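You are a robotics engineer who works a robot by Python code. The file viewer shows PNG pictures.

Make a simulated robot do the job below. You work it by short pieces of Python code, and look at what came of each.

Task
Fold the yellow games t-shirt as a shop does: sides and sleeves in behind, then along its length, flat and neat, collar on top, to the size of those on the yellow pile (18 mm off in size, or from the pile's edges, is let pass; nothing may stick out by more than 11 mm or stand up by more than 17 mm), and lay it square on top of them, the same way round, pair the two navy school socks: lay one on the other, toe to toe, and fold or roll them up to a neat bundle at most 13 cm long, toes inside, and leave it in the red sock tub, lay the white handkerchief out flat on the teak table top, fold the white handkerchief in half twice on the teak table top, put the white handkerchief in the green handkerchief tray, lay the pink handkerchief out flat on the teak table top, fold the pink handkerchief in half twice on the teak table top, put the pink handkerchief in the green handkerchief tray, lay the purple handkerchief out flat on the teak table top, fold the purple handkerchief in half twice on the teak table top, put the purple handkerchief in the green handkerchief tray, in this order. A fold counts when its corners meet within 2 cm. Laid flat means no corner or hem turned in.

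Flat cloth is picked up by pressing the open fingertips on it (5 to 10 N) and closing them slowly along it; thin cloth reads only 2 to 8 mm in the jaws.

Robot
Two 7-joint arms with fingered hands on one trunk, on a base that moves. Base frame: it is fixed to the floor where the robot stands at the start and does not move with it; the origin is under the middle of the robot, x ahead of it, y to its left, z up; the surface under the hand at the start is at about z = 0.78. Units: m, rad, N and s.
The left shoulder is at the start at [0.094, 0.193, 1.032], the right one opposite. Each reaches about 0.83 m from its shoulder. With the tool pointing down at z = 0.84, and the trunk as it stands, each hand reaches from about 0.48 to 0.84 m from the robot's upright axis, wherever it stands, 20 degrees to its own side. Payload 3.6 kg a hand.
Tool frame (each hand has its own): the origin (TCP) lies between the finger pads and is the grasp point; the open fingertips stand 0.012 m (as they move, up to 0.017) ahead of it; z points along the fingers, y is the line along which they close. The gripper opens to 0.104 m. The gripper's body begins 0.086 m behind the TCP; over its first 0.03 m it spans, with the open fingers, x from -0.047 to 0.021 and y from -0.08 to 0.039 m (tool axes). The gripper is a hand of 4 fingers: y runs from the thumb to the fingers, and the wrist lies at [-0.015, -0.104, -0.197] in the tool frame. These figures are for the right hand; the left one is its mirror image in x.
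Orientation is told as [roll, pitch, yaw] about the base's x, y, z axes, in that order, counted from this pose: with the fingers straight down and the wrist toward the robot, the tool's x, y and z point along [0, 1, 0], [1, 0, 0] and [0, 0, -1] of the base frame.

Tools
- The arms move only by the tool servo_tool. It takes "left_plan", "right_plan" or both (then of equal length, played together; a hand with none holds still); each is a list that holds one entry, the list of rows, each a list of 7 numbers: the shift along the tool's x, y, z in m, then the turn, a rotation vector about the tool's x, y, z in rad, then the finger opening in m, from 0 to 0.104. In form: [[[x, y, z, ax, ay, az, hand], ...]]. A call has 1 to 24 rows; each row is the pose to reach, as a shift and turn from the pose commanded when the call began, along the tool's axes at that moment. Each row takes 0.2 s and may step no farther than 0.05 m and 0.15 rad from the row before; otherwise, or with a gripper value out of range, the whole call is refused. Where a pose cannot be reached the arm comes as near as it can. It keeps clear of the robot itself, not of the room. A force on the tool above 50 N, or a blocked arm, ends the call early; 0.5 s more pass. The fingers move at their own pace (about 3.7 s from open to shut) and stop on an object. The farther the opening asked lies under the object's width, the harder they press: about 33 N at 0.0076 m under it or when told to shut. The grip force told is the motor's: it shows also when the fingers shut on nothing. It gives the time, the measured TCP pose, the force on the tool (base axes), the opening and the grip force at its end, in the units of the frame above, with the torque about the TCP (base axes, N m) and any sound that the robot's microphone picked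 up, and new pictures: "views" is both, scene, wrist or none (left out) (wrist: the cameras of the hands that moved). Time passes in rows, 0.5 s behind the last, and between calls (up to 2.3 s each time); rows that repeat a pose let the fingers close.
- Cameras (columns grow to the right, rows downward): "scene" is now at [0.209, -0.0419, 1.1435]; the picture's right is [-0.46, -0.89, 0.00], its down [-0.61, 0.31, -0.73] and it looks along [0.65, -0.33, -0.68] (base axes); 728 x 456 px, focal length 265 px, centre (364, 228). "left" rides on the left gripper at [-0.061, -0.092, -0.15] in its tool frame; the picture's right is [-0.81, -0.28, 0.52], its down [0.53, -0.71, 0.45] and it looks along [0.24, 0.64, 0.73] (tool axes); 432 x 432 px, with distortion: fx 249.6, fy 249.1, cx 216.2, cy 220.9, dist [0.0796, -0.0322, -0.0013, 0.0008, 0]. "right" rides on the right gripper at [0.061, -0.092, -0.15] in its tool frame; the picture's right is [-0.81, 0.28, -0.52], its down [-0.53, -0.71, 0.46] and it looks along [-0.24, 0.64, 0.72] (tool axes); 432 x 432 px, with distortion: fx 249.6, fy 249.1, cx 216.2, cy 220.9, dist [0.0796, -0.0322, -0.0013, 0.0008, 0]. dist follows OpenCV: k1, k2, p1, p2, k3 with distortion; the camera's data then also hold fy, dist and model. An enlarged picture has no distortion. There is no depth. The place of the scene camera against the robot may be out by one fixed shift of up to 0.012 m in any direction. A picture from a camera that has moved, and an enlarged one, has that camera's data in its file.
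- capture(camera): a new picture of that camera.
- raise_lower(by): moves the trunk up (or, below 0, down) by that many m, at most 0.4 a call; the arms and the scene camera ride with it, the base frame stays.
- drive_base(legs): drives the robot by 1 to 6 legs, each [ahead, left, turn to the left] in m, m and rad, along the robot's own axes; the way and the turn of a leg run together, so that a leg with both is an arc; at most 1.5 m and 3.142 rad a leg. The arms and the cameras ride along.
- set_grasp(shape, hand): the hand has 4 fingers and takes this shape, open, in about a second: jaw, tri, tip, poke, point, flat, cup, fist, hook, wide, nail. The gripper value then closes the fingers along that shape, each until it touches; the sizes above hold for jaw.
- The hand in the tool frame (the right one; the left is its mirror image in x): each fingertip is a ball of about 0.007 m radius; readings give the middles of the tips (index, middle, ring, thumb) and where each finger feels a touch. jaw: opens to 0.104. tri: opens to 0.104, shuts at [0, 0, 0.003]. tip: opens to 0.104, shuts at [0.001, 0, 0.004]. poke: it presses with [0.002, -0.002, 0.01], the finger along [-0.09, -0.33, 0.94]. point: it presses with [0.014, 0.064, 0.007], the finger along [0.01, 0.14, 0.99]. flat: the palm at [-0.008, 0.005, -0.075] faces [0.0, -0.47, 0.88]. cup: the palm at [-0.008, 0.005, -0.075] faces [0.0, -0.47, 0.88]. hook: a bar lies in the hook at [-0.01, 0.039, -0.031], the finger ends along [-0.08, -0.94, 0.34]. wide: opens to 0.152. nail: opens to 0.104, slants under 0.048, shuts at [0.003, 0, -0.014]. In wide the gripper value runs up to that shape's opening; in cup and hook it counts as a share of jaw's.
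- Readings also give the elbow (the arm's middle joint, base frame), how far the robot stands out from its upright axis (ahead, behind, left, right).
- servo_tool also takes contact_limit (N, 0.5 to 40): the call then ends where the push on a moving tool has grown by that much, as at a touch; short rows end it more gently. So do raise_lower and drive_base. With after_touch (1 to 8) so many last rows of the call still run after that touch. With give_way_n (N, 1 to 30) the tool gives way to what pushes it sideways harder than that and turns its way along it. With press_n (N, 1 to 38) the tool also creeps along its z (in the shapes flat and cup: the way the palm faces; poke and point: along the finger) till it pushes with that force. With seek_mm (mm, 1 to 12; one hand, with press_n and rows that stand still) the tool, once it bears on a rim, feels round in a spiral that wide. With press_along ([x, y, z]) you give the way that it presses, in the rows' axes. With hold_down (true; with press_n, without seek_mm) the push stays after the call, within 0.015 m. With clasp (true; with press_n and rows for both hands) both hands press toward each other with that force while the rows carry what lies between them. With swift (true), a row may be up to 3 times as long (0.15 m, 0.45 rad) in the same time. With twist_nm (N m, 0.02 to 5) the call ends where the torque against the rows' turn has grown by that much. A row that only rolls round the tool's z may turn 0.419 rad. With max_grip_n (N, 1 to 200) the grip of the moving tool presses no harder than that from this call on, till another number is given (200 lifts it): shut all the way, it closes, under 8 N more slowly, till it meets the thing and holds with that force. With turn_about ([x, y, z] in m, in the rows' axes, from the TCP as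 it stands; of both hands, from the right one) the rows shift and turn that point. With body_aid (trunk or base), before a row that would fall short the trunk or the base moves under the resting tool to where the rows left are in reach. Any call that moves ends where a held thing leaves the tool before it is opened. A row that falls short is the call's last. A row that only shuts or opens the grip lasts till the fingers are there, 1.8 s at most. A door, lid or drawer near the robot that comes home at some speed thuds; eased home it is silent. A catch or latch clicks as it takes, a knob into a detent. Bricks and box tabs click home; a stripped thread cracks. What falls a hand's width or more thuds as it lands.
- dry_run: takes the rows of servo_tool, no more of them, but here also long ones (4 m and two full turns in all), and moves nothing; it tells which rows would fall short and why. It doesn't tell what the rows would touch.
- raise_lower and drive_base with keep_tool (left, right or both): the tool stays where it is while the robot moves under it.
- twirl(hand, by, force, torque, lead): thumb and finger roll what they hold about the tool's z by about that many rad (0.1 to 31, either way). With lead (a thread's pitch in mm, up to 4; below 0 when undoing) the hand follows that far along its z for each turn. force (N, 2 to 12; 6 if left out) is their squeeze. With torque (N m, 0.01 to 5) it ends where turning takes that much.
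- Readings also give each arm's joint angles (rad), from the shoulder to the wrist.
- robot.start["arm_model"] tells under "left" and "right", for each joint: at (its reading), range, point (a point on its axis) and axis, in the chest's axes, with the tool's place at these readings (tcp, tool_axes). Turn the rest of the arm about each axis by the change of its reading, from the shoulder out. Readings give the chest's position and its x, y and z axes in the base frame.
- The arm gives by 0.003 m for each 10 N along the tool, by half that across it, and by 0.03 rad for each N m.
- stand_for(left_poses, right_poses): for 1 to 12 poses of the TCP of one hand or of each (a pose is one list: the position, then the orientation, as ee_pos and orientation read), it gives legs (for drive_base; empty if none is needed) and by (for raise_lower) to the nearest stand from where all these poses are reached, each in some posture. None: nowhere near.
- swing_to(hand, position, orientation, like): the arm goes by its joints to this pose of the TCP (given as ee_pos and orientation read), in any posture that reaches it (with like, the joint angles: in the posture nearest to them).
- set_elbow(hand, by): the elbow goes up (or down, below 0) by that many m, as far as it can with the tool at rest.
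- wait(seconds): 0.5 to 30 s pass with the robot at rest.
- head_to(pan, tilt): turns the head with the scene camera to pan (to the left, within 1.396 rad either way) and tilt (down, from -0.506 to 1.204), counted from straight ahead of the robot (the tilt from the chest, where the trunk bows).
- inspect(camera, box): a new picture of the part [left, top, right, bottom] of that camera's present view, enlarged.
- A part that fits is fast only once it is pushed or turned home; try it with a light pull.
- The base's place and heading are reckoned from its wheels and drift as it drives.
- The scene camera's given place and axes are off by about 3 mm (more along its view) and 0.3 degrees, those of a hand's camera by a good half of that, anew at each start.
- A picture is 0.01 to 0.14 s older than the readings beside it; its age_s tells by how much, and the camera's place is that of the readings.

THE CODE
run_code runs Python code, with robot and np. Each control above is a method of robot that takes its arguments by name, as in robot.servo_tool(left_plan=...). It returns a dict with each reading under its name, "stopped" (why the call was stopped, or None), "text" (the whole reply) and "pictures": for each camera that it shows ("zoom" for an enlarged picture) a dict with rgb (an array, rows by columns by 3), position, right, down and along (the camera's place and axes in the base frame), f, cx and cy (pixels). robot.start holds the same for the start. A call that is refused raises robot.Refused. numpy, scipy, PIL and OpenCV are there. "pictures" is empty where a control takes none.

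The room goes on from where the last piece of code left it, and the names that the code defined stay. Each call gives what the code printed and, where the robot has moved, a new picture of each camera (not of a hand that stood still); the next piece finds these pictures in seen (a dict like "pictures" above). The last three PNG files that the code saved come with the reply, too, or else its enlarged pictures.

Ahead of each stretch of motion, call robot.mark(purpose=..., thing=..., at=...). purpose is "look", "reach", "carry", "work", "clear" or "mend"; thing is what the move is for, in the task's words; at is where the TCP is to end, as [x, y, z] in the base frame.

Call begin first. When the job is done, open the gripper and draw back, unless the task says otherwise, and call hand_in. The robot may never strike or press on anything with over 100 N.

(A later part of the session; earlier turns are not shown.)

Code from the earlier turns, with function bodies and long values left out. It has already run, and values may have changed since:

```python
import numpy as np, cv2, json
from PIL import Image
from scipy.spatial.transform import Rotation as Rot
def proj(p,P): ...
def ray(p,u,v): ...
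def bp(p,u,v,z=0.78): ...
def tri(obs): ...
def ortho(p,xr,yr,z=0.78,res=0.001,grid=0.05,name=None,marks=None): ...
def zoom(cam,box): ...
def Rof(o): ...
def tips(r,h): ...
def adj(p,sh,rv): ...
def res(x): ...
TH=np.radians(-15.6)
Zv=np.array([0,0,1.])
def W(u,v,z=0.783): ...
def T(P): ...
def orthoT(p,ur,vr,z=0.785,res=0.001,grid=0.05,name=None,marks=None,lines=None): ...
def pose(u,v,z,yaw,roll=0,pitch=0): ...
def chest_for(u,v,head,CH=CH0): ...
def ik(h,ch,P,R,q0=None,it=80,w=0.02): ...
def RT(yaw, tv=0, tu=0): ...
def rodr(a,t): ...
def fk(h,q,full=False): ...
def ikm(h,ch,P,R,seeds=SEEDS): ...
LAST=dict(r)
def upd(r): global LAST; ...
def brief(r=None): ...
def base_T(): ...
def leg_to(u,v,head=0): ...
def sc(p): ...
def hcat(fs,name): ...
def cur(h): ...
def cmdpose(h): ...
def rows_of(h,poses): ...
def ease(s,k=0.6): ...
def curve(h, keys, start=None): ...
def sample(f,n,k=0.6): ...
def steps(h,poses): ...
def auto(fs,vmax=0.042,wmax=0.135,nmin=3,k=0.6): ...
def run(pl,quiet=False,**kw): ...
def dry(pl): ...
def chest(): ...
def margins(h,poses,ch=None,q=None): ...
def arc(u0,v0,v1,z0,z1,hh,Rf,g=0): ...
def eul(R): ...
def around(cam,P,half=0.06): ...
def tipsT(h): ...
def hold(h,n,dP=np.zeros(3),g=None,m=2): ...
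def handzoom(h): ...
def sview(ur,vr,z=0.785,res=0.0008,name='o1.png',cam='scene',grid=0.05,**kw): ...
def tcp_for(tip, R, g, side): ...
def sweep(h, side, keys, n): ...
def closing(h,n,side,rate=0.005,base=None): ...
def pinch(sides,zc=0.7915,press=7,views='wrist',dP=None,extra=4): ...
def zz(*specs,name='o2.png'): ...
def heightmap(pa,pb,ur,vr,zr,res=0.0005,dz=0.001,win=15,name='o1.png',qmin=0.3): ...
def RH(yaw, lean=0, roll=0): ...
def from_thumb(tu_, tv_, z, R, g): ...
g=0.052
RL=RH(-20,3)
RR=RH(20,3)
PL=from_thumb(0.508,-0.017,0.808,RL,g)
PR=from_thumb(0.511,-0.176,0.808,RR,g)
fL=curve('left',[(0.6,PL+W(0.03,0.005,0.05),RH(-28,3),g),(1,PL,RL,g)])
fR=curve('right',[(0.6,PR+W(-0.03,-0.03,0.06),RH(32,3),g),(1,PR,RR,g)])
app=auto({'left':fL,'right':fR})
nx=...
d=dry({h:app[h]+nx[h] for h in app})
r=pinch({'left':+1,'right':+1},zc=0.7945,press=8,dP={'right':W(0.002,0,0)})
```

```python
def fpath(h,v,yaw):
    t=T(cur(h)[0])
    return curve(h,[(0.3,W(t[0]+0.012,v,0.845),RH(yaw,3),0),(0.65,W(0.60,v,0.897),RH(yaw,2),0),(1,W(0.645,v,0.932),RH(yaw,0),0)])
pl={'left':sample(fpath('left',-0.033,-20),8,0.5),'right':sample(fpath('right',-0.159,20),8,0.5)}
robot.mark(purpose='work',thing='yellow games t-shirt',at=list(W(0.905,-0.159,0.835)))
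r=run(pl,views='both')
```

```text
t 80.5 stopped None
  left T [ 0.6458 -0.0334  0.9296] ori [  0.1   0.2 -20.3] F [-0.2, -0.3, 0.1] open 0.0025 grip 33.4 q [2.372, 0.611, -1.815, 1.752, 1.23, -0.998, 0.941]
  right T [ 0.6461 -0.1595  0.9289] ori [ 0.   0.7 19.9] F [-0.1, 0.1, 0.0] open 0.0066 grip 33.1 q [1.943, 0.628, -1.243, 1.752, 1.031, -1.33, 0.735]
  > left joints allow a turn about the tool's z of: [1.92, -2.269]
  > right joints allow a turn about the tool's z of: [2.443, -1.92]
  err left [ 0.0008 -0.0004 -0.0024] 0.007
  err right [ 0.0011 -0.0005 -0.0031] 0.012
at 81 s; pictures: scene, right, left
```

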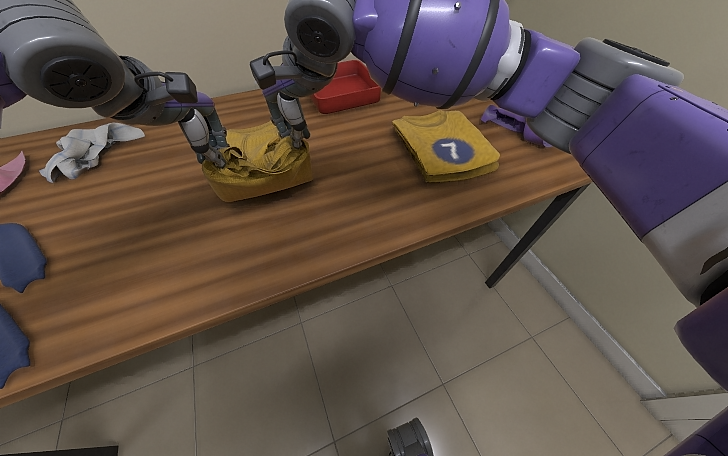

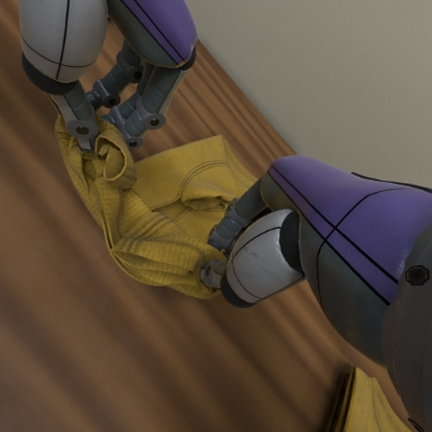

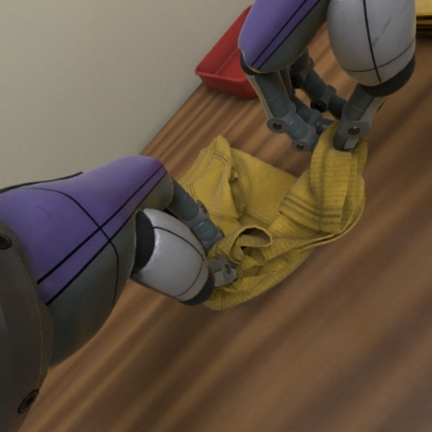

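```python
zoom('scene',[170,100,340,215]); zz(('left',[150,100,400,350]),('right',[30,80,280,330]))
z=zoom('scene',[170,100,340,215]); Image.fromarray(z['rgb']).save('o1.png')
```

```text
at 81 s; pictures: o2.png, o1.png
```

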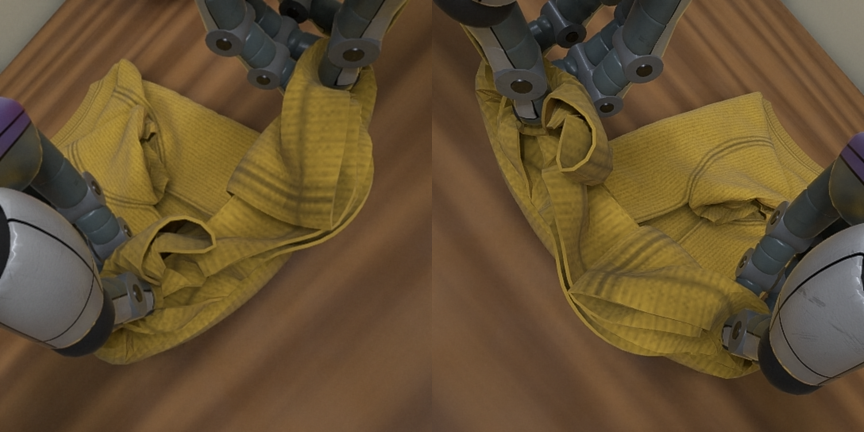

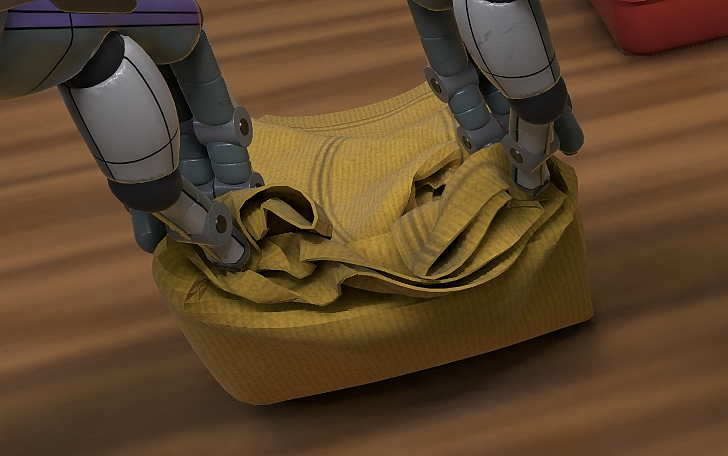

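```python
r=upd(robot.drive_base(legs=[[0.18,0.0,0.0]])); brief(r); print(base_T())
def fpath(h,v,yaw):
    t=T(cur(h)[0])
    return curve(h,[(0.5,W(0.875,v,0.893),RH(yaw,-10),0),(1,W(0.903,v,0.836),RH(yaw,-20),0)])
pl={'left':sample(fpath('left',-0.033,-20),8,0.5),'right':sample(fpath('right',-0.159,20),8,0.5)}
d=dry(pl)
if 'short' not in d['text']:
    r=run(pl,views='both')
    sview((0.66,1.04),(-0.25,0.1),z=0.795,res=0.0006,name='o1.png')
    zz(('left',[150,100,432,382]),('right',[0,100,282,382]))
```

```text
t 82.6 stopped None
  left T [ 0.8224 -0.0342  0.9291] ori [ -0.3   0.3 -20.2] F [-0.1, -0.1, 0.2] open 0.0025 grip 32.2 q [2.37, 0.613, -1.813, 1.749, 1.239, -0.995, 0.935]
  right T [ 0.8217 -0.1602  0.9286] ori [ 0.3  0.7 19.9] F [-0.1, 0.1, 0.0] open 0.0066 grip 33.0 q [1.941, 0.63, -1.241, 1.756, 1.033, -1.328, 0.738]
(np.float64(0.22812530724206304), np.float64(-0.09007055121244875), np.float64(-0.21363514561072272))
every row is in reach
left fingertips at the last pose, as now bent (base frame): [[0.866, -0.285, 0.827], [0.871, -0.27, 0.831], [0.88, -0.254, 0.835], [0.855, -0.276, 0.836]]
right fingertips at the last pose, as now bent (base frame): [[0.836, -0.39, 0.829], [0.836, -0.406, 0.83], [0.835, -0.423, 0.834], [0.824, -0.395, 0.837]]
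t 84.8 stopped None
  left T [ 0.9028 -0.033   0.8359] ori [  0.1  20.  -20.1] F [-0.4, -0.4, 0.3] open 0.0024 grip 32.9 q [2.107, 0.152, -1.735, 0.724, 1.607, -1.15, 0.237]
  right T [ 0.9029 -0.1589  0.8363] ori [ 0.1 19.9 20.2] F [0.3, 0.7, 0.3] open 0.0065 grip 33.3 q [1.948, 0.169, -1.276, 0.744, 1.199, -1.314, 0.192]
  > left joints allow a turn about the tool's z of: [0.349, -0.524]
  > right joints allow a turn about the tool's z of: [0.524, -0.349]
  err left [-0.0002 -0.     -0.0001] 0.003
  err right [-0.0001  0.0001  0.0003] 0.004
at 85 s; pictures: scene, right, left, o1.png, o2.png
```

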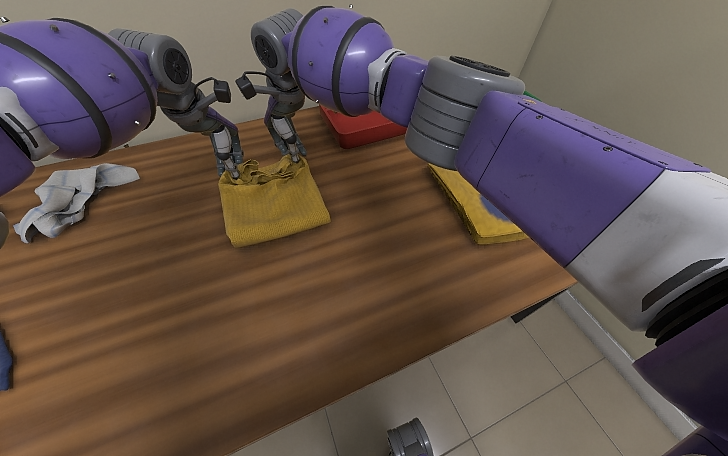

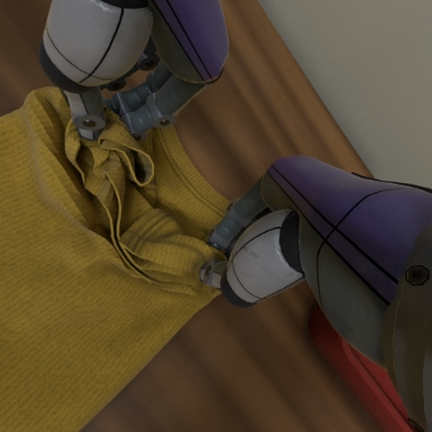

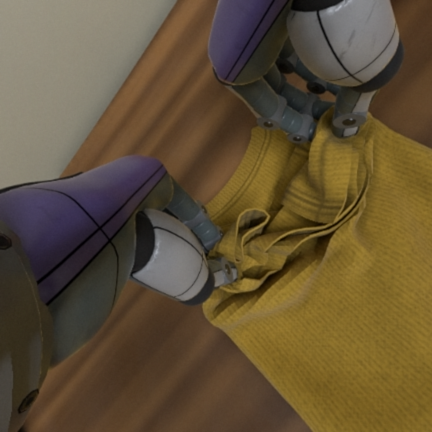

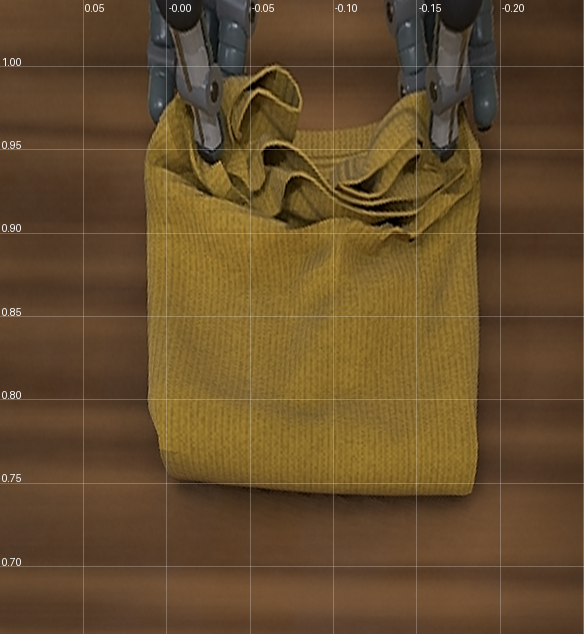

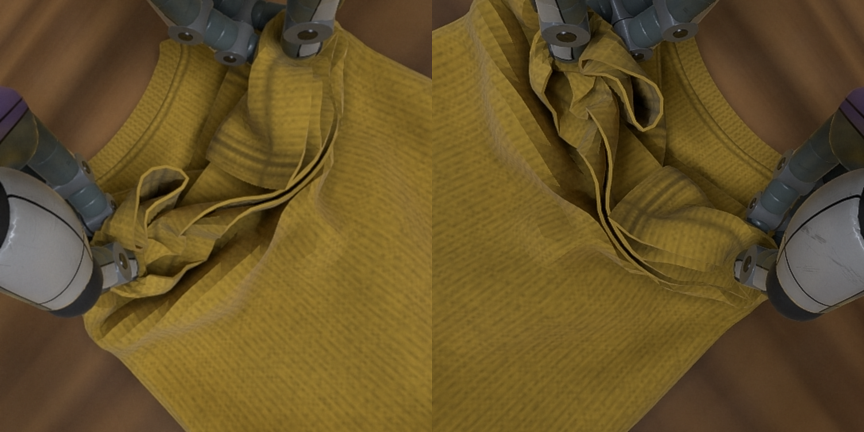

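```python
def sw(h,v,yaw):
    return sweep(h,-1,[(2/15,0.900,v,0.833,RH(yaw,-15),0.013),(6/15,0.915,v,0.822,RH(yaw,0),0.033),(12/15,0.975,v,0.815,RH(yaw,17),0.04),(1,0.985,v,0.85,RH(yaw,20),0.04)],15)
pl={'left':sw('left',-0.032,-20),'right':sw('right',-0.158,20)}
for h,v,yaw in(('left',-0.0,-20),('right',-0.19,20)):
    pl[h]+=sample(curve(h,[(1,W(0.85,v,0.93),RH(yaw,20),0.05)],start=pl[h][-1]),7,0.4)
d=dry(pl)
robot.mark(purpose='clear',thing='yellow games t-shirt',at=list(pl['right'][-1][0]))
if 'short' not in d['text']:
    r=run(pl,views='both')
    sview((0.66,1.04),(-0.25,0.1),z=0.80,res=0.0006,name='o1.png')
    zz(('left',[150,100,432,382]),('right',[0,100,282,382]))
```

```text
every row is in reach
left fingertips at the last pose, as now bent (base frame): [[0.827, -0.241, 0.93], [0.83, -0.225, 0.93], [0.838, -0.208, 0.932], [0.814, -0.23, 0.928]]
right fingertips at the last pose, as now bent (base frame): [[0.779, -0.405, 0.931], [0.779, -0.421, 0.931], [0.775, -0.439, 0.932], [0.765, -0.41, 0.929]]
t 90.2 stopped None
  left T [8.50e-01 6.00e-04 9.31e-01] ori [ -0.1 -20.1 -19.9] F [0.0, -0.1, -0.2] open 0.0488 grip 0.1 q [2.196, 0.827, -1.724, 1.925, 0.686, -0.831, 1.157]
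  right T [ 0.8497 -0.1903  0.9308] ori [ -0.1 -20.   19.9] F [-0.2, -0.1, 0.2] open 0.049 grip 0.0 q [1.761, 0.812, -1.171, 1.925, 0.688, -1.018, 0.826]
  > left joints allow a turn about the tool's z of: [0.349, -2.443]
  > right joints allow a turn about the tool's z of: [2.443, -3.316]
  err left [-0.      0.0006  0.001 ] 0.003
  err right [-0.0003 -0.0003  0.0008] 0.003
at 90 s; pictures: scene, right, left, o1.png, o2.png
```

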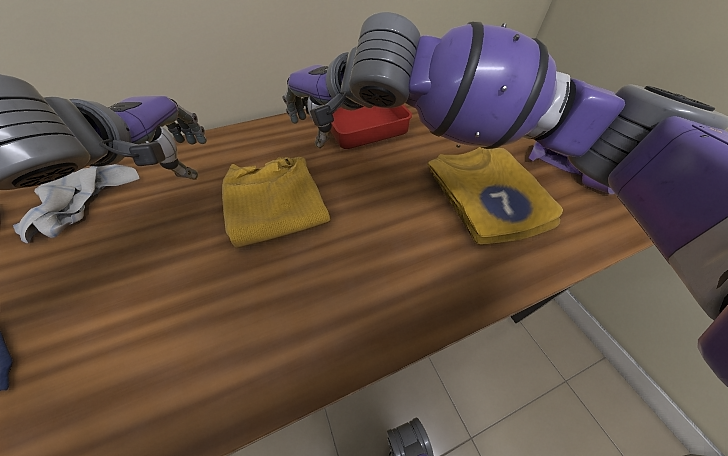

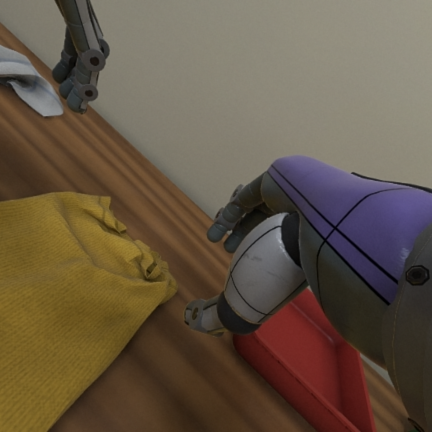

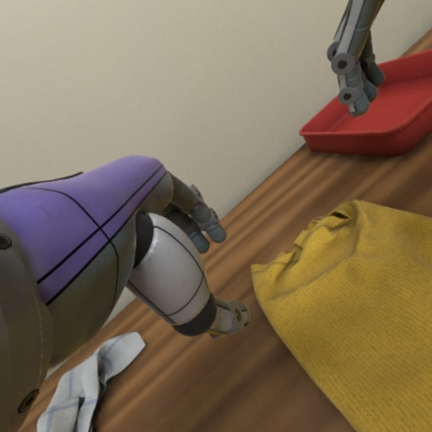

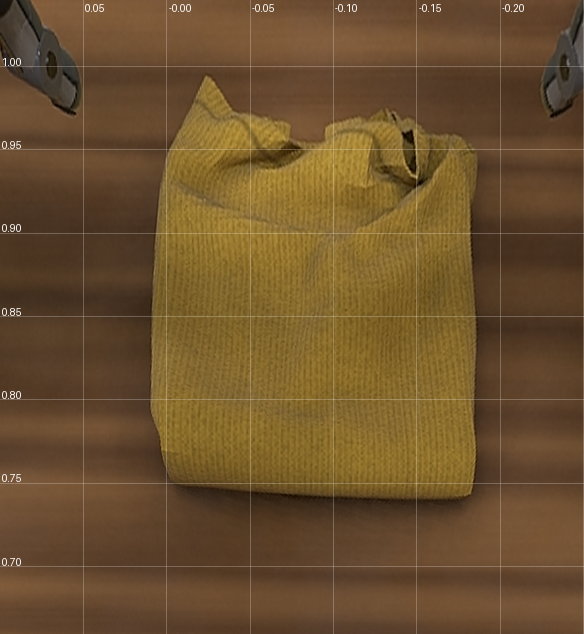

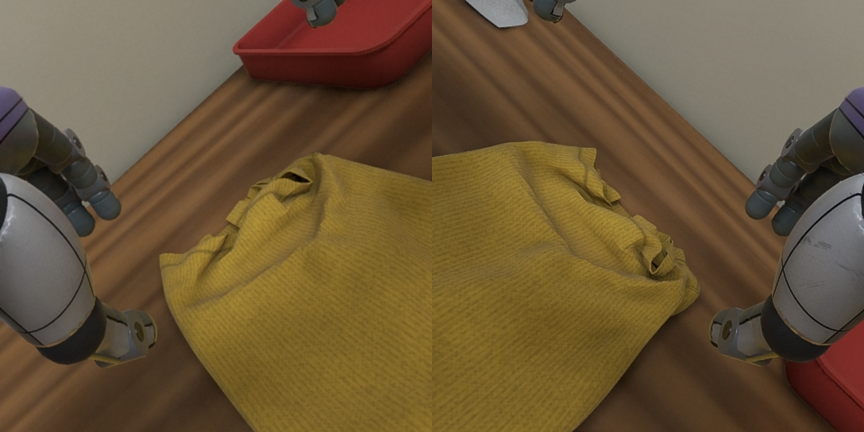

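```python
bu,bv,bh=base_T(); ch=chest()
Rz=Rot.from_euler('z',-LAST['robot x, y, heading'][2]).as_matrix(); bxy=np.r_[LAST['robot x, y, heading'][:2],0]
CHR=(Rz@(ch[0]-bxy),Rz@ch[1])   # chest in robot frame
def chest_at(u,v,head,dz=0):
    Rz=Rot.from_euler('z',np.radians(head)+TH).as_matrix(); return (W(u,v,dz)+Rz@CHR[0],Rz@CHR[1])
def pair(u,v,z,psi,half,yl,yr,lean,g=0,leanR=None):
    n=np.array([-np.sin(np.radians(psi)),np.cos(np.radians(psi))])
    return {'left':(W(u+n[0]*half,v+n[1]*half,z),RH(psi+yl,lean),g),'right':(W(u-n[0]*half,v-n[1]*half,z),RH(psi+yr,lean if leanR is None else leanR),g)}
def pm(ch,p): return [round(float(ikm(h,ch,p[h][0],p[h][1])[0]),2) for h in('left','right')]
print('hang here',[pm(ch,pair(bu+a,bv,1.06,0,0.068,-18,18,l)) for a,l in((0.5,20),(0.55,20),(0.6,20),(0.6,0))])
for head in(-45,-55,-65):
  for ub,dv in((0.22,0.30),(0.22,0.38),(0.15,0.30),(0.15,0.38),(0.28,0.38),(0.28,0.45)):
    c=chest_at(ub,0,head); uc=0.60
    print(head,ub,dv,[pm(c,pair(uc,-dv+0.13-x,z,-90,0.068,-10,35,l)) for x,z,l in((0,1.06,10),(0.13,0.93,-5),(0.26,0.815,-20))])
```

```text
hang here [[0.19, 0.19], [0.37, 0.37], [0.56, 0.57], [0.59, 0.59]]
-45 0.22 0.3 [[0.38, 0.16], [0.68, 0.34], [0.59, 0.6]]
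-45 0.22 0.38 [[0.53, 0.19], [0.8, 0.41], [-0.03, 0.66]]
-45 0.15 0.3 [[0.64, 0.19], [0.78, 0.4], [0.45, 0.62]]
-45 0.15 0.38 [[0.76, 0.23], [0.77, 0.45], [-0.07, 0.67]]
-45 0.28 0.38 [[0.34, 0.13], [0.81, 0.21], [-0.0, 0.65]]
-45 0.28 0.45 [[0.53, 0.12], [0.72, 0.35], [-0.07, 0.7]]
-55 0.22 0.3 [[0.3, 0.19], [0.54, 0.41], [0.76, 0.63]]
-55 0.22 0.38 [[0.42, 0.24], [0.81, 0.47], [0.51, 0.67]]
-55 0.15 0.3 [[0.56, 0.1], [0.78, 0.4], [0.75, 0.51]]
-55 0.15 0.38 [[0.67, 0.28], [0.79, 0.51], [-0.03, 0.48]]
-55 0.28 0.38 [[0.23, 0.21], [0.65, 0.35], [0.57, 0.66]]
-55 0.28 0.45 [[0.4, 0.23], [0.81, 0.49], [-0.04, 0.7]]
-65 0.22 0.3 [[0.26, 0.09], [0.42, 0.38], [0.78, 0.48]]
-65 0.22 0.38 [[0.34, 0.28], [0.66, 0.51], [0.77, 0.46]]
-65 0.15 0.3 [[0.51, -0.05], [0.66, 0.19], [0.77, 0.22]]
-65 0.15 0.38 [[0.59, 0.12], [0.82, 0.3], [0.49, 0.04]]
-65 0.28 0.38 [[0.15, 0.26], [0.5, 0.49], [0.76, 0.68]]
-65 0.28 0.45 [[0.3, 0.31], [0.77, 0.56], [0.39, 0.61]]
at 90 s; pictures: none, as the robot has not moved
```

```python
g=0.028; LN=25
RL=RH(-15,LN); RR=RH(15,LN)
PL=from_thumb(0.750-0.012,-0.016,0.806,RL,g); PR=from_thumb(0.742-0.012,-0.168,0.806,RR,g)
fL=curve('left',[(0.6,PL+W(0.0,0.0,0.05),RL,g),(1,PL,RL,g)])
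fR=curve('right',[(0.6,PR+W(0.0,0.0,0.05),RR,g),(1,PR,RR,g)])
app=auto({'left':fL,'right':fR},nmin=9); print(len(app['left']))
nx=[pair(0.76,-0.092,0.795,0,0.069,-15,15,25),pair(0.78,-0.092,0.92,0,0.069,-15,15,20),pair(0.80,-0.092,1.06,0,0.069,-15,15,12),pair(0.80,-0.092,1.07,-35,0.069,-10,35,10)]
d=dry({h:app[h]+[p[h] for p in nx] for h in app})
robot.mark(purpose='reach',thing='yellow games t-shirt',at=list(PR))
if 'short' not in d['text']:
    r=run(app,views='both')
    orthoT(r['pictures']['left'],(0.68,0.84),(-0.12,0.04),z=0.794,res=0.0004,grid=0.02,name='a.png',marks=tipsT('left'))
    orthoT(r['pictures']['right'],(0.68,0.84),(-0.24,-0.08),z=0.794,res=0.0004,grid=0.02,name='b.png',marks=tipsT('right'))
    hcat(['a.png','b.png'],'o1.png')
```

```text
9
every row is in reach
left fingertips at the last pose, as now bent (base frame): [[0.81, -0.292, 1.071], [0.824, -0.283, 1.071], [0.839, -0.274, 1.075], [0.784, -0.234, 1.061]]
right fingertips at the last pose, as now bent (base frame): [[0.726, -0.35, 1.071], [0.721, -0.366, 1.071], [0.716, -0.382, 1.075], [0.662, -0.338, 1.061]]
t 92.5 stopped None
  left T [ 0.7548 -0.0213  0.8177] ori [ -0.2 -24.8 -14.8] F [-0.1, -0.1, 0.2] open 0.0286 grip 0.1 q [1.834, 0.824, -1.803, 2.208, -0.003, -1.141, 1.613]
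  right T [ 0.7473 -0.163   0.8177] ori [  0.  -25.   14.9] F [-0.1, -0.1, 0.2] open 0.0271 grip 0.1 q [1.381, 0.84, -1.302, 2.234, -0.007, -1.138, 1.264]
  > left joints allow a turn about the tool's z of: [5.76, -1.571]
  > right joints allow a turn about the tool's z of: [1.571, -1.047]
  err left [-0.0001 -0.0008 -0.0003] 0.005
  err right [ 0.0003  0.0004 -0.0003] 0.002
at 93 s; pictures: scene, right, left, o1.png
```

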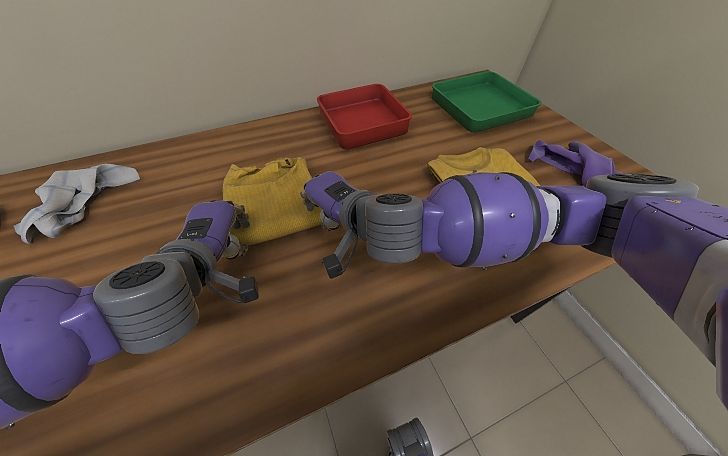

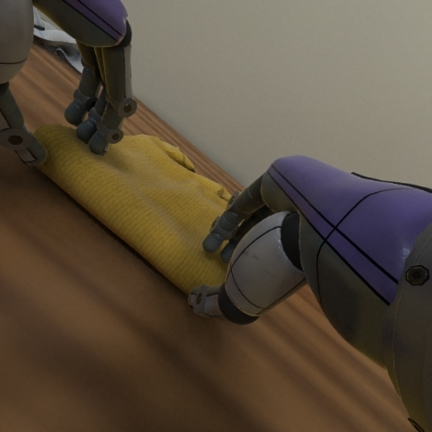

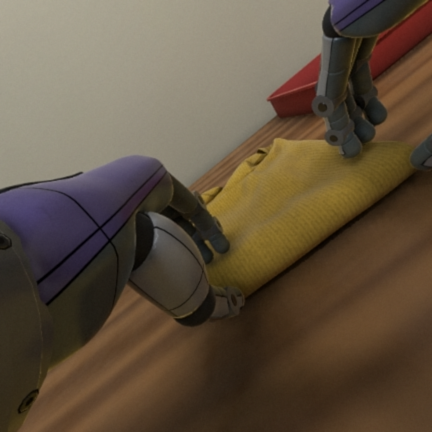

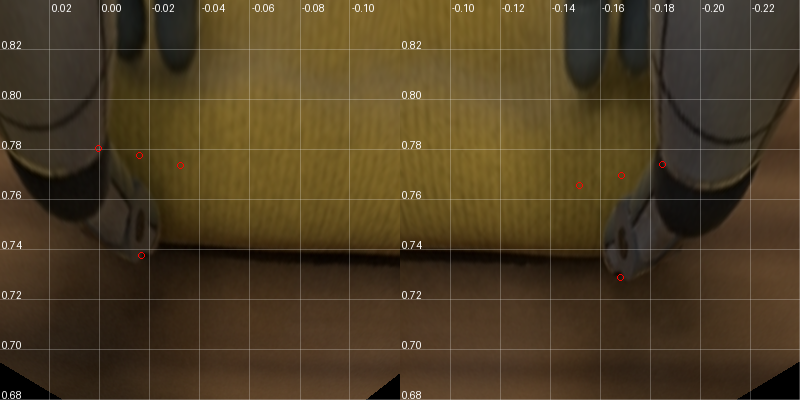

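```python
def nip(hs,lean,zs=0.78,press=6,dP=None,views='wrist',nd=5):
    # thumb down on the surface; fingers keep their place, the thumb slides to them along the surface
    pl={}; L=np.radians(lean); n=max(int(np.ceil(LAST[h+'_opening']/0.005)) for h in hs)+3
    for h in hs:
        P,R=cur(h); g0=LAST[h+'_opening']; tz=tips(LAST,h)[3][2]
        d=np.array([0,0,zs+0.0062-tz])+(0 if not dP else dP.get(h,0)); f=R[:,1].copy(); f[2]=0; f/=np.linalg.norm(f)
        rows=hold(h,nd,d,m=nd-2)
        for i in range(n):
            gq=g0-0.005*(i+1)
            rows.append((P+d+f*np.cos(L)*(g0-max(gq,0.010))/2-Zv*np.sin(L)*(g0-max(gq,-0.006))/2,R,gq if gq>0.0125 else 0.0))
        pl[h]=rows
    return run(pl,press_n=press,press_along=[0,float(-np.sin(L)),float(np.cos(L))],views=views)
robot.mark(purpose='work',thing='yellow games t-shirt',at=list(W(0.757,-0.16,0.795)))
r=nip(['left','right'],25,press=7,dP={'right':W(0.003,0,0)})
print(np.round(tipsT('left'),4),np.round(tipsT('right'),4))
zz(('left',[150,100,432,382]),('right',[0,100,282,382]))
```

```text
t 95.9 stopped None
  left T [ 0.7629 -0.0243  0.7945] ori [ -0.2 -25.3 -15. ] F [-1.0, -0.7, 8.1] open 0.0071 grip 33.1 q [1.766, 0.796, -1.792, 2.128, -0.073, -1.098, 1.628]
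  right T [ 0.7575 -0.1599  0.7926] ori [  0.  -25.6  15.2] F [-0.3, 1.9, 7.6] open 0.007 grip 33.5 q [1.33, 0.806, -1.302, 2.143, -0.075, -1.065, 1.274]
  > left joints allow a turn about the tool's z of: [5.76, -1.745]
  > right joints allow a turn about the tool's z of: [1.745, -1.222]
  err left [-0.     -0.0009  0.0034] 0.009
  err right [-0.0003  0.0012  0.0016] 0.012
[[ 7.745e-01 -3.500e-02  7.970e-01]
 [ 7.780e-01 -1.480e-02  7.958e-01]
 [ 7.765e-01  6.000e-04  7.966e-01]
 [ 7.601e-01 -2.480e-02  7.927e-01]] [[ 0.7696 -0.1517  0.7952]
 [ 0.7734 -0.1686  0.795 ]
 [ 0.7703 -0.1859  0.7948]
 [ 0.7568 -0.1585  0.7937]]
at 96 s; pictures: scene, right, left, o2.png
```

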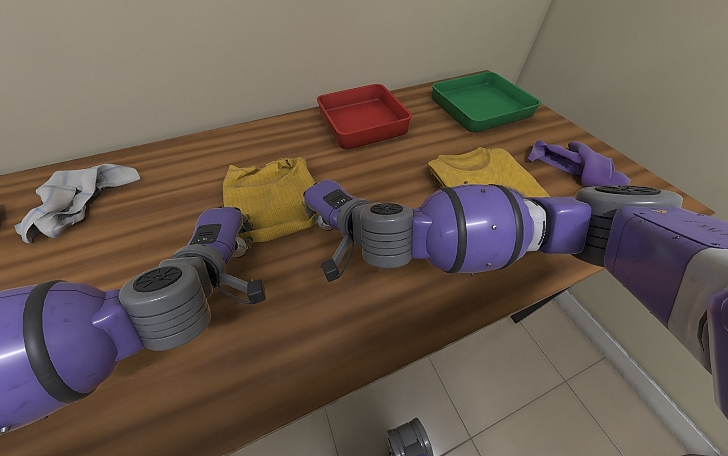

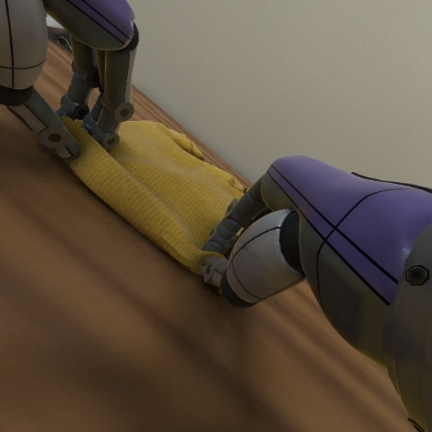

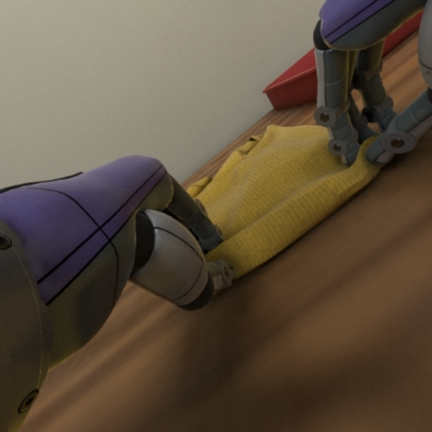

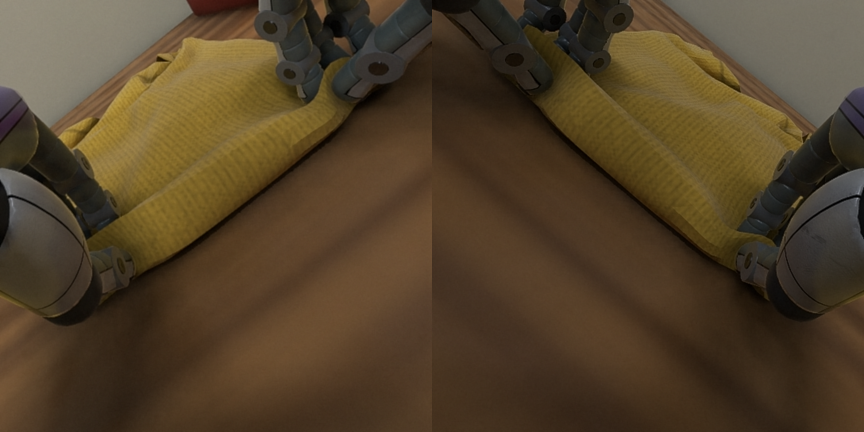

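```python
def pcurve(keys,n,k=0.5,g=0):
    # keys: (s, pair dict)
    return {h:sample(curve(h,[(s,p[h][0],p[h][1],p[h][2]) for s,p in keys]),n,k) for h in('left','right')}
HALF=0.0695
pl=pcurve([(0.35,pair(0.775,-0.092,0.885,-2,HALF,-15,15,22)),(0.7,pair(0.80,-0.092,0.98,-2,HALF,-15,15,15)),(1,pair(0.81,-0.092,1.07,-2,HALF,-15,15,10))],13)
robot.mark(purpose='carry',thing='yellow games t-shirt',at=list(pl['right'][-1][0]))
r=run(pl,views='both')
z=zoom('scene',[150,10,420,250]); Image.fromarray(z['rgb']).save('o1.png')
```

```text
t 99.4 stopped None
  left T [ 0.8135 -0.023   1.0674] ori [  0.2  -9.7 -17. ] F [-0.3, -0.2, -0.5] open 0.0043 grip 33.0 q [2.461, 0.7, -1.532, 1.847, 1.237, -1.225, 0.944]
  right T [ 0.81   -0.1617  1.0669] ori [-0.2 -9.5 13.1] F [0.3, 0.2, -0.3] open 0.0031 grip 32.8 q [2.051, 0.586, -0.995, 1.866, 0.979, -1.607, 0.848]
  > left joints allow a turn about the tool's z of: [2.269, -2.443]
  > right joints allow a turn about the tool's z of: [2.443, -2.269]
  err left [ 0.0011 -0.0004 -0.0026] 0.006
  err right [ 0.0025 -0.0003 -0.0031] 0.009
at 100 s; pictures: scene, right, left, o1.png
```

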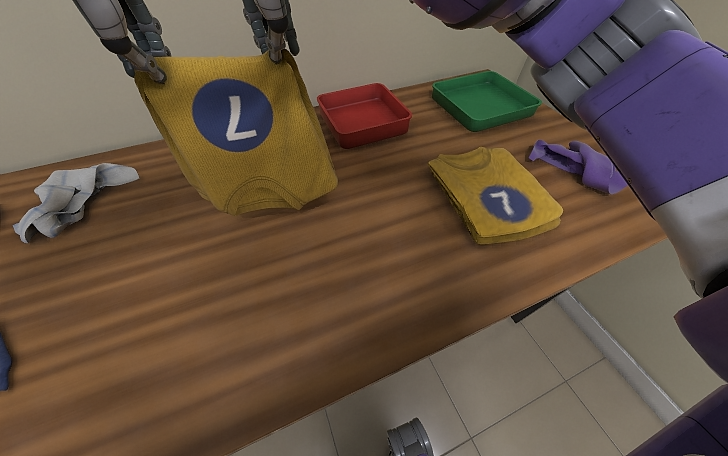

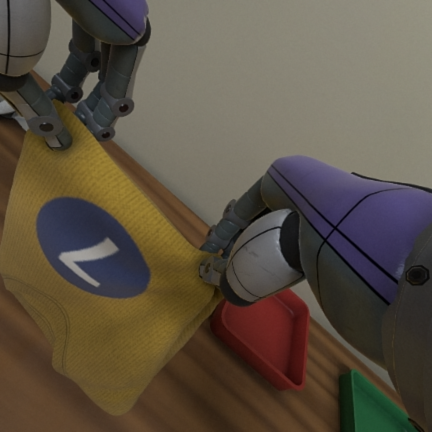

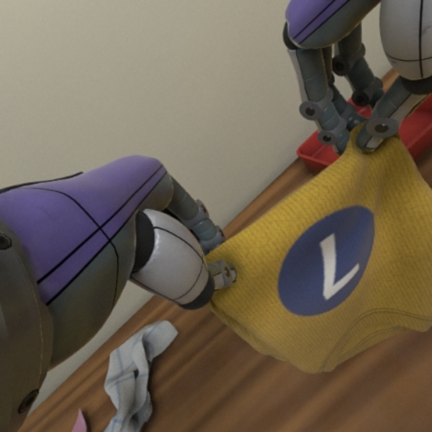

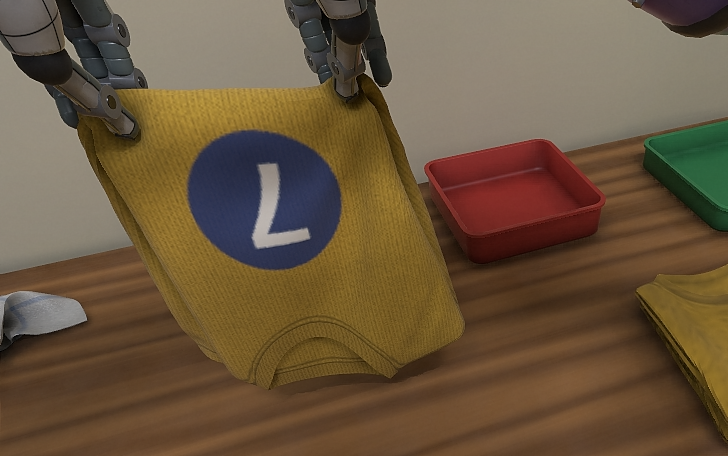

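```python
zq=sc(z)
for k,a,c,b in [('tipR',(398,376),'right',(54,367)),('shR',(462,335),'right',(122,414)),('tipL',(268,390),'left',(330,371))]:
    X,e=tri([(zq,*a),(seen[c],*b)]); print(k,np.round(T(X),4),np.round(e,4))
# target after the drive: robot (0.22,0.25,-55), packet centre at (0.60,0.04), heading -90
def rel(u,v,b): 
    a=np.radians(b[2]); d=np.array([u-b[0],v-b[1]]); return np.array([d[0]*np.cos(a)+d[1]*np.sin(a),-d[0]*np.sin(a)+d[1]*np.cos(a)])
def unrel(p,b):
    a=np.radians(b[2]); return np.array([b[0]+p[0]*np.cos(a)-p[1]*np.sin(a),b[1]+p[0]*np.sin(a)+p[1]*np.cos(a)])
B2=(0.22,0.25,-55); pr=rel(0.61,0.03,B2); print(pr); b0=base_T(); pc=unrel(pr,b0); print(pc)
keys=[(s,pair(0.811+(pc[0]-0.811)*s,-0.092+(pc[1]+0.092)*s,1.07,-2+(-35+b0[2]+2)*s,HALF,-15+5*s,15+20*s,10)) for s in(0.25,0.5,0.75,1)]
pl=pcurve(keys,14)
print(margins('left',pl['left']),margins('right',pl['right'])); d=dry(pl)
```

```text
tipR [ 0.766  -0.1299  0.8337] [0.0095 0.0095]
shR [ 0.7647 -0.2077  0.8627] [0.0008 0.0008]
tipL [ 0.7975 -0.018   0.8321] [0.0011 0.0011]
[0.40390826 0.19328248]
[0.63316359 0.10171581]
[0.64, 0.61, 0.57, 0.53, 0.5, 0.47, 0.44, 0.43, 0.42, 0.41, 0.41, 0.41, 0.42, 0.42] [0.49, 0.49, 0.47, 0.44, 0.41, 0.38, 0.35, 0.32, 0.29, 0.27, 0.26, 0.24, 0.23, 0.22]
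right hand would fall short: row 11, 12, 13, 14 (row 11: the arm would meet the robot's body; short by 0.011 m and 0.017 rad; the last pose is in reach with the trunk moved by 0.05 m; with body_aid the robot looks for a place from which the rows are in reach)
left fingertips at the last pose, as now bent (base frame): [[0.693, -0.043, 1.067], [0.704, -0.033, 1.068], [0.718, -0.019, 1.07], [0.686, -0.026, 1.069]]
right fingertips at the last pose, as now bent (base frame): [[0.6, -0.112, 1.068], [0.591, -0.128, 1.069], [0.58, -0.142, 1.072], [0.584, -0.113, 1.071]]
at 101 s; pictures: scene
```

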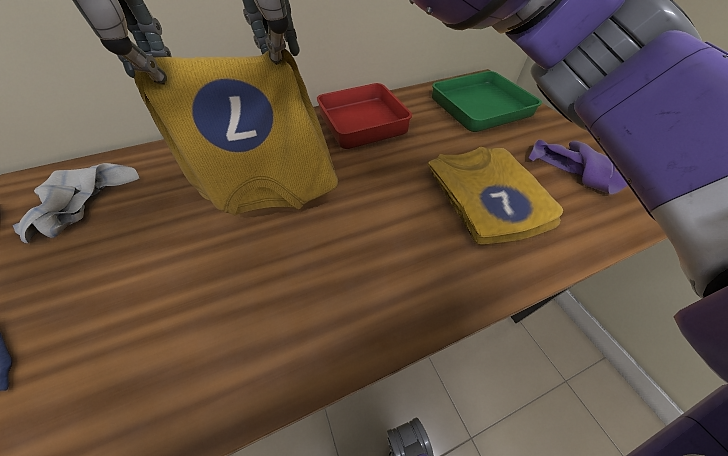

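```python
def laykeys(uc,v0,psi,b_from=None,b_to=None):
    # packet centre path: starts at v0, goes along heading psi=-90
    ks=[]
    for s,x,z,l in((0.0,0,1.04,10),(0.2,0.065,1.0,6),(0.5,0.145,0.925,-4),(0.8,0.22,0.85,-15),(1,0.262,0.815,-22)):
        p=np.array([uc,v0-x]); ps=psi
        if b_from is not None: p=unrel(rel(*p,b_from),b_to); ps=psi-b_from[2]+b_to[2]
        ks.append((s,pair(p[0],p[1],z,ps,HALF,-10,35,l)))
    return ks
def test(B,uc,v0):
    ks=laykeys(uc,v0,-90,B,b0); pl0=pcurve([(1,ks[0][1])],6,0)
    pl={h:pl0[h]+[k[1][h] for k in ks[1:]] for h in pl0}
    r=robot.dry_run(**{h+'_plan':[rows_of(h,p)] for h,p in pl.items()})
    print(B,uc,v0,np.round(rel(uc,v0,B),2),min(margins('left',pl['left'])),min(margins('right',pl['right'])),[l[:150] for l in r['text'].split('\n') if 'fingertips' not in l])
for B in[(0.19,0.25,-55),(0.17,0.22,-55),(0.2,0.28,-60),(0.17,0.2,-50),(0.22,0.3,-60)]:
    test(B,0.61,0.02)
```

```text
(0.19, 0.25, -55) 0.61 0.02 [0.43 0.21] 0.2 0.26 ['every row is in reach']
(0.17, 0.22, -55) 0.61 0.02 [0.42 0.25] 0.45 0.18 ['every row is in reach']
(0.2, 0.28, -60) 0.61 0.02 [0.43 0.23] -0.004 0.29 ['left hand would fall short: row 10 (row 10: the arm is stretched; short by 0.003 m and 0.0 rad; the last pose is in reach with the trunk moved by -0.0']
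(0.17, 0.2, -50) 0.61 0.02 [0.42 0.22] 0.48 0.21 ['every row is in reach']
(0.22, 0.3, -60) 0.61 0.02 [0.44 0.2 ] -0.017 0.29 ['left hand would fall short: row 10 (row 10: the arm is stretched; short by 0.011 m and 0.017 rad; the last pose is in reach with the trunk moved by -0']
at 101 s; pictures: scene
```

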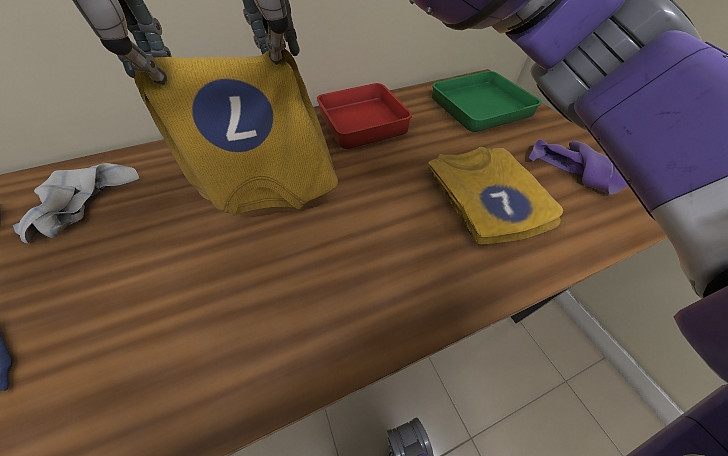

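```python
B2=(0.18,0.225,-53); b0=base_T()
pc=unrel(rel(0.61,0.02,B2),b0); ps=-90-B2[2]+b0[2]
keys=[(s,pair(0.811+(pc[0]-0.811)*s,-0.092+(pc[1]+0.092)*s,1.067-0.02*s,-2+(ps+2)*s,HALF,-15+5*s,15+20*s,10)) for s in(0.25,0.5,0.75,1)]
pl=pcurve(keys,13)
d=dry(pl)
robot.mark(purpose='carry',thing='yellow games t-shirt',at=list(W(0.61,-0.24,0.815)))
if 'short' not in d['text']:
    r=run(pl,quiet=True)
    if not r['stopped']:
        r=upd(robot.drive_base(legs=[leg_to(*B2)]))
    brief(r); print(base_T())
```

```text
every row is in reach
left fingertips at the last pose, as now bent (base frame): [[0.719, -0.024, 1.044], [0.731, -0.014, 1.045], [0.744, -0.001, 1.047], [0.713, -0.007, 1.046]]
right fingertips at the last pose, as now bent (base frame): [[0.623, -0.09, 1.045], [0.614, -0.105, 1.046], [0.603, -0.119, 1.049], [0.608, -0.091, 1.048]]
t 106.7 stopped None
  left T [0.6776 0.0052 1.0467] ori [-1.000e-01 -9.900e+00 -1.004e+02] F [-0.3, 0.0, -0.1] open 0.0035 grip 33.5 q [2.363, 1.477, -1.419, 1.991, 1.976, -1.117, -0.288]
  right T [0.5408 0.0054 1.0477] ori [  0.   -9.8 -55.6] F [0.1, -0.2, 0.0] open 0.0029 grip 32.9 q [2.679, -0.155, -1.518, 1.876, 1.351, -1.765, 2.033]
(np.float64(0.18184248182152896), np.float64(0.21439895476654477), np.float64(-53.67059743131654))
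at 107 s; pictures: scene, right, left
```

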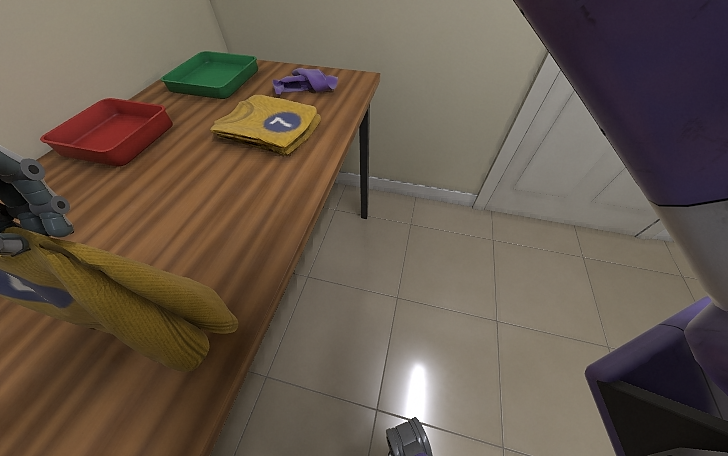

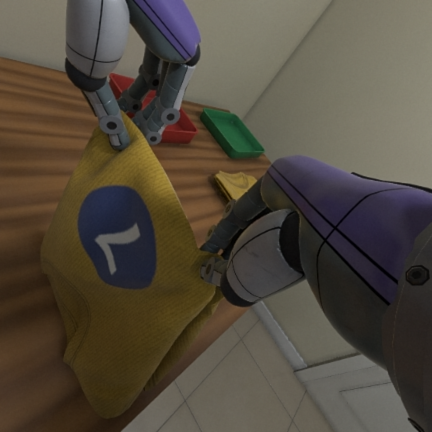

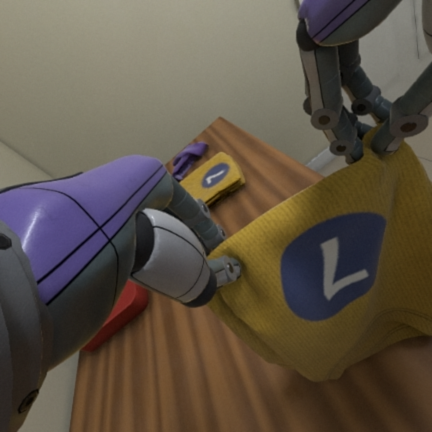

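```python
ks=[(s,pair(0.61,0.008-x,z,-90,HALF,-10,35,l)) for s,x,z,l in((0.1,0.012,1.02,9),(0.35,0.098,0.977,3),(0.58,0.16,0.92,-6),(0.83,0.222,0.85,-16),(1,0.255,0.813,-23))]
pl=pcurve(ks,16,0.4)
d=dry(pl)
if 'short' not in d['text']:
    r=run(pl,views='both')
    sview((0.45,0.8),(-0.33,0.08),z=0.80,res=0.0006,name='o1.png')
```

```text
every row is in reach
left fingertips at the last pose, as now bent (base frame): [[0.579, -0.427, 0.803], [0.595, -0.431, 0.806], [0.612, -0.436, 0.811], [0.584, -0.415, 0.814]]
right fingertips at the last pose, as now bent (base frame): [[0.464, -0.389, 0.804], [0.448, -0.393, 0.805], [0.43, -0.394, 0.812], [0.455, -0.382, 0.813]]
t 111.4 stopped None
  left T [ 0.6801 -0.2459  0.8124] ori [   0.    23.1 -100.2] F [-0.4, 0.4, 0.1] open 0.0031 grip 32.8 q [2.03, 0.208, -1.653, 0.586, 1.709, -1.213, -0.463]
  right T [ 0.5405 -0.2463  0.8128] ori [  0.   23.  -55.2] F [0.9, 0.0, 0.4] open 0.0028 grip 33.1 q [2.112, 0.194, -1.791, 1.215, 1.407, -1.239, 1.108]
  > left joints allow a turn about the tool's z of: [0.0, -0.524]
  > right joints allow a turn about the tool's z of: [0.524, -1.396]
  err left [ 0.0006  0.0011 -0.0006] 0.004
  err right [-0.      0.0007 -0.0002] 0.004
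at 112 s; pictures: scene, right, left, o1.png
```

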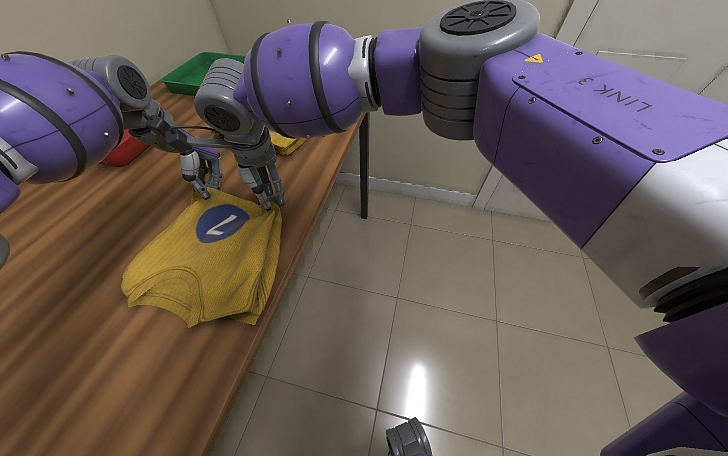

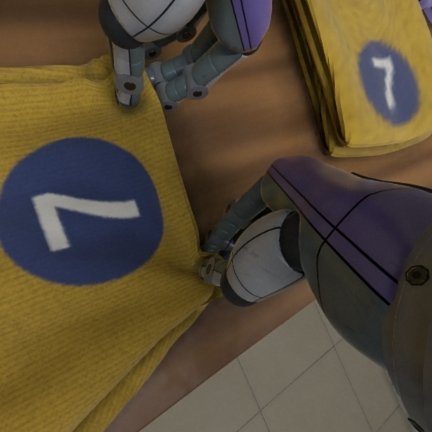

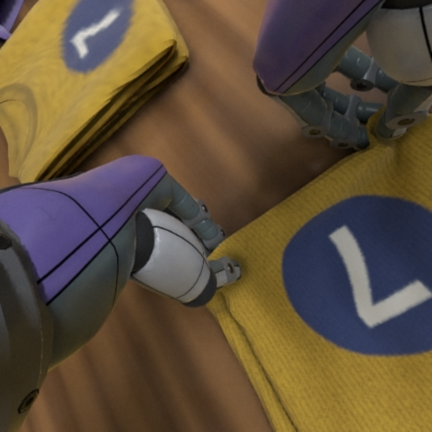

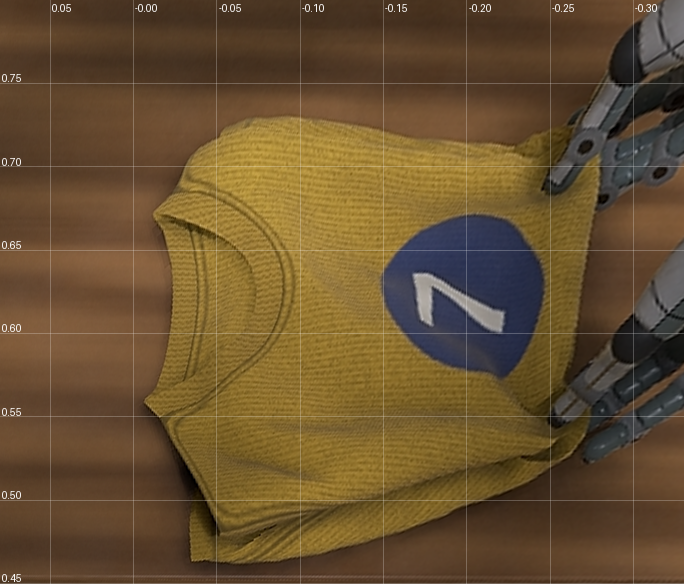

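```python
zoom('scene',[105,170,305,340]); zoom('right',[0,200,232,432]); zoom('left',[200,200,432,432]);
```

```text
at 114 s; pictures: 158_zoom.png, 159_zoom.png, 160_zoom.png
```

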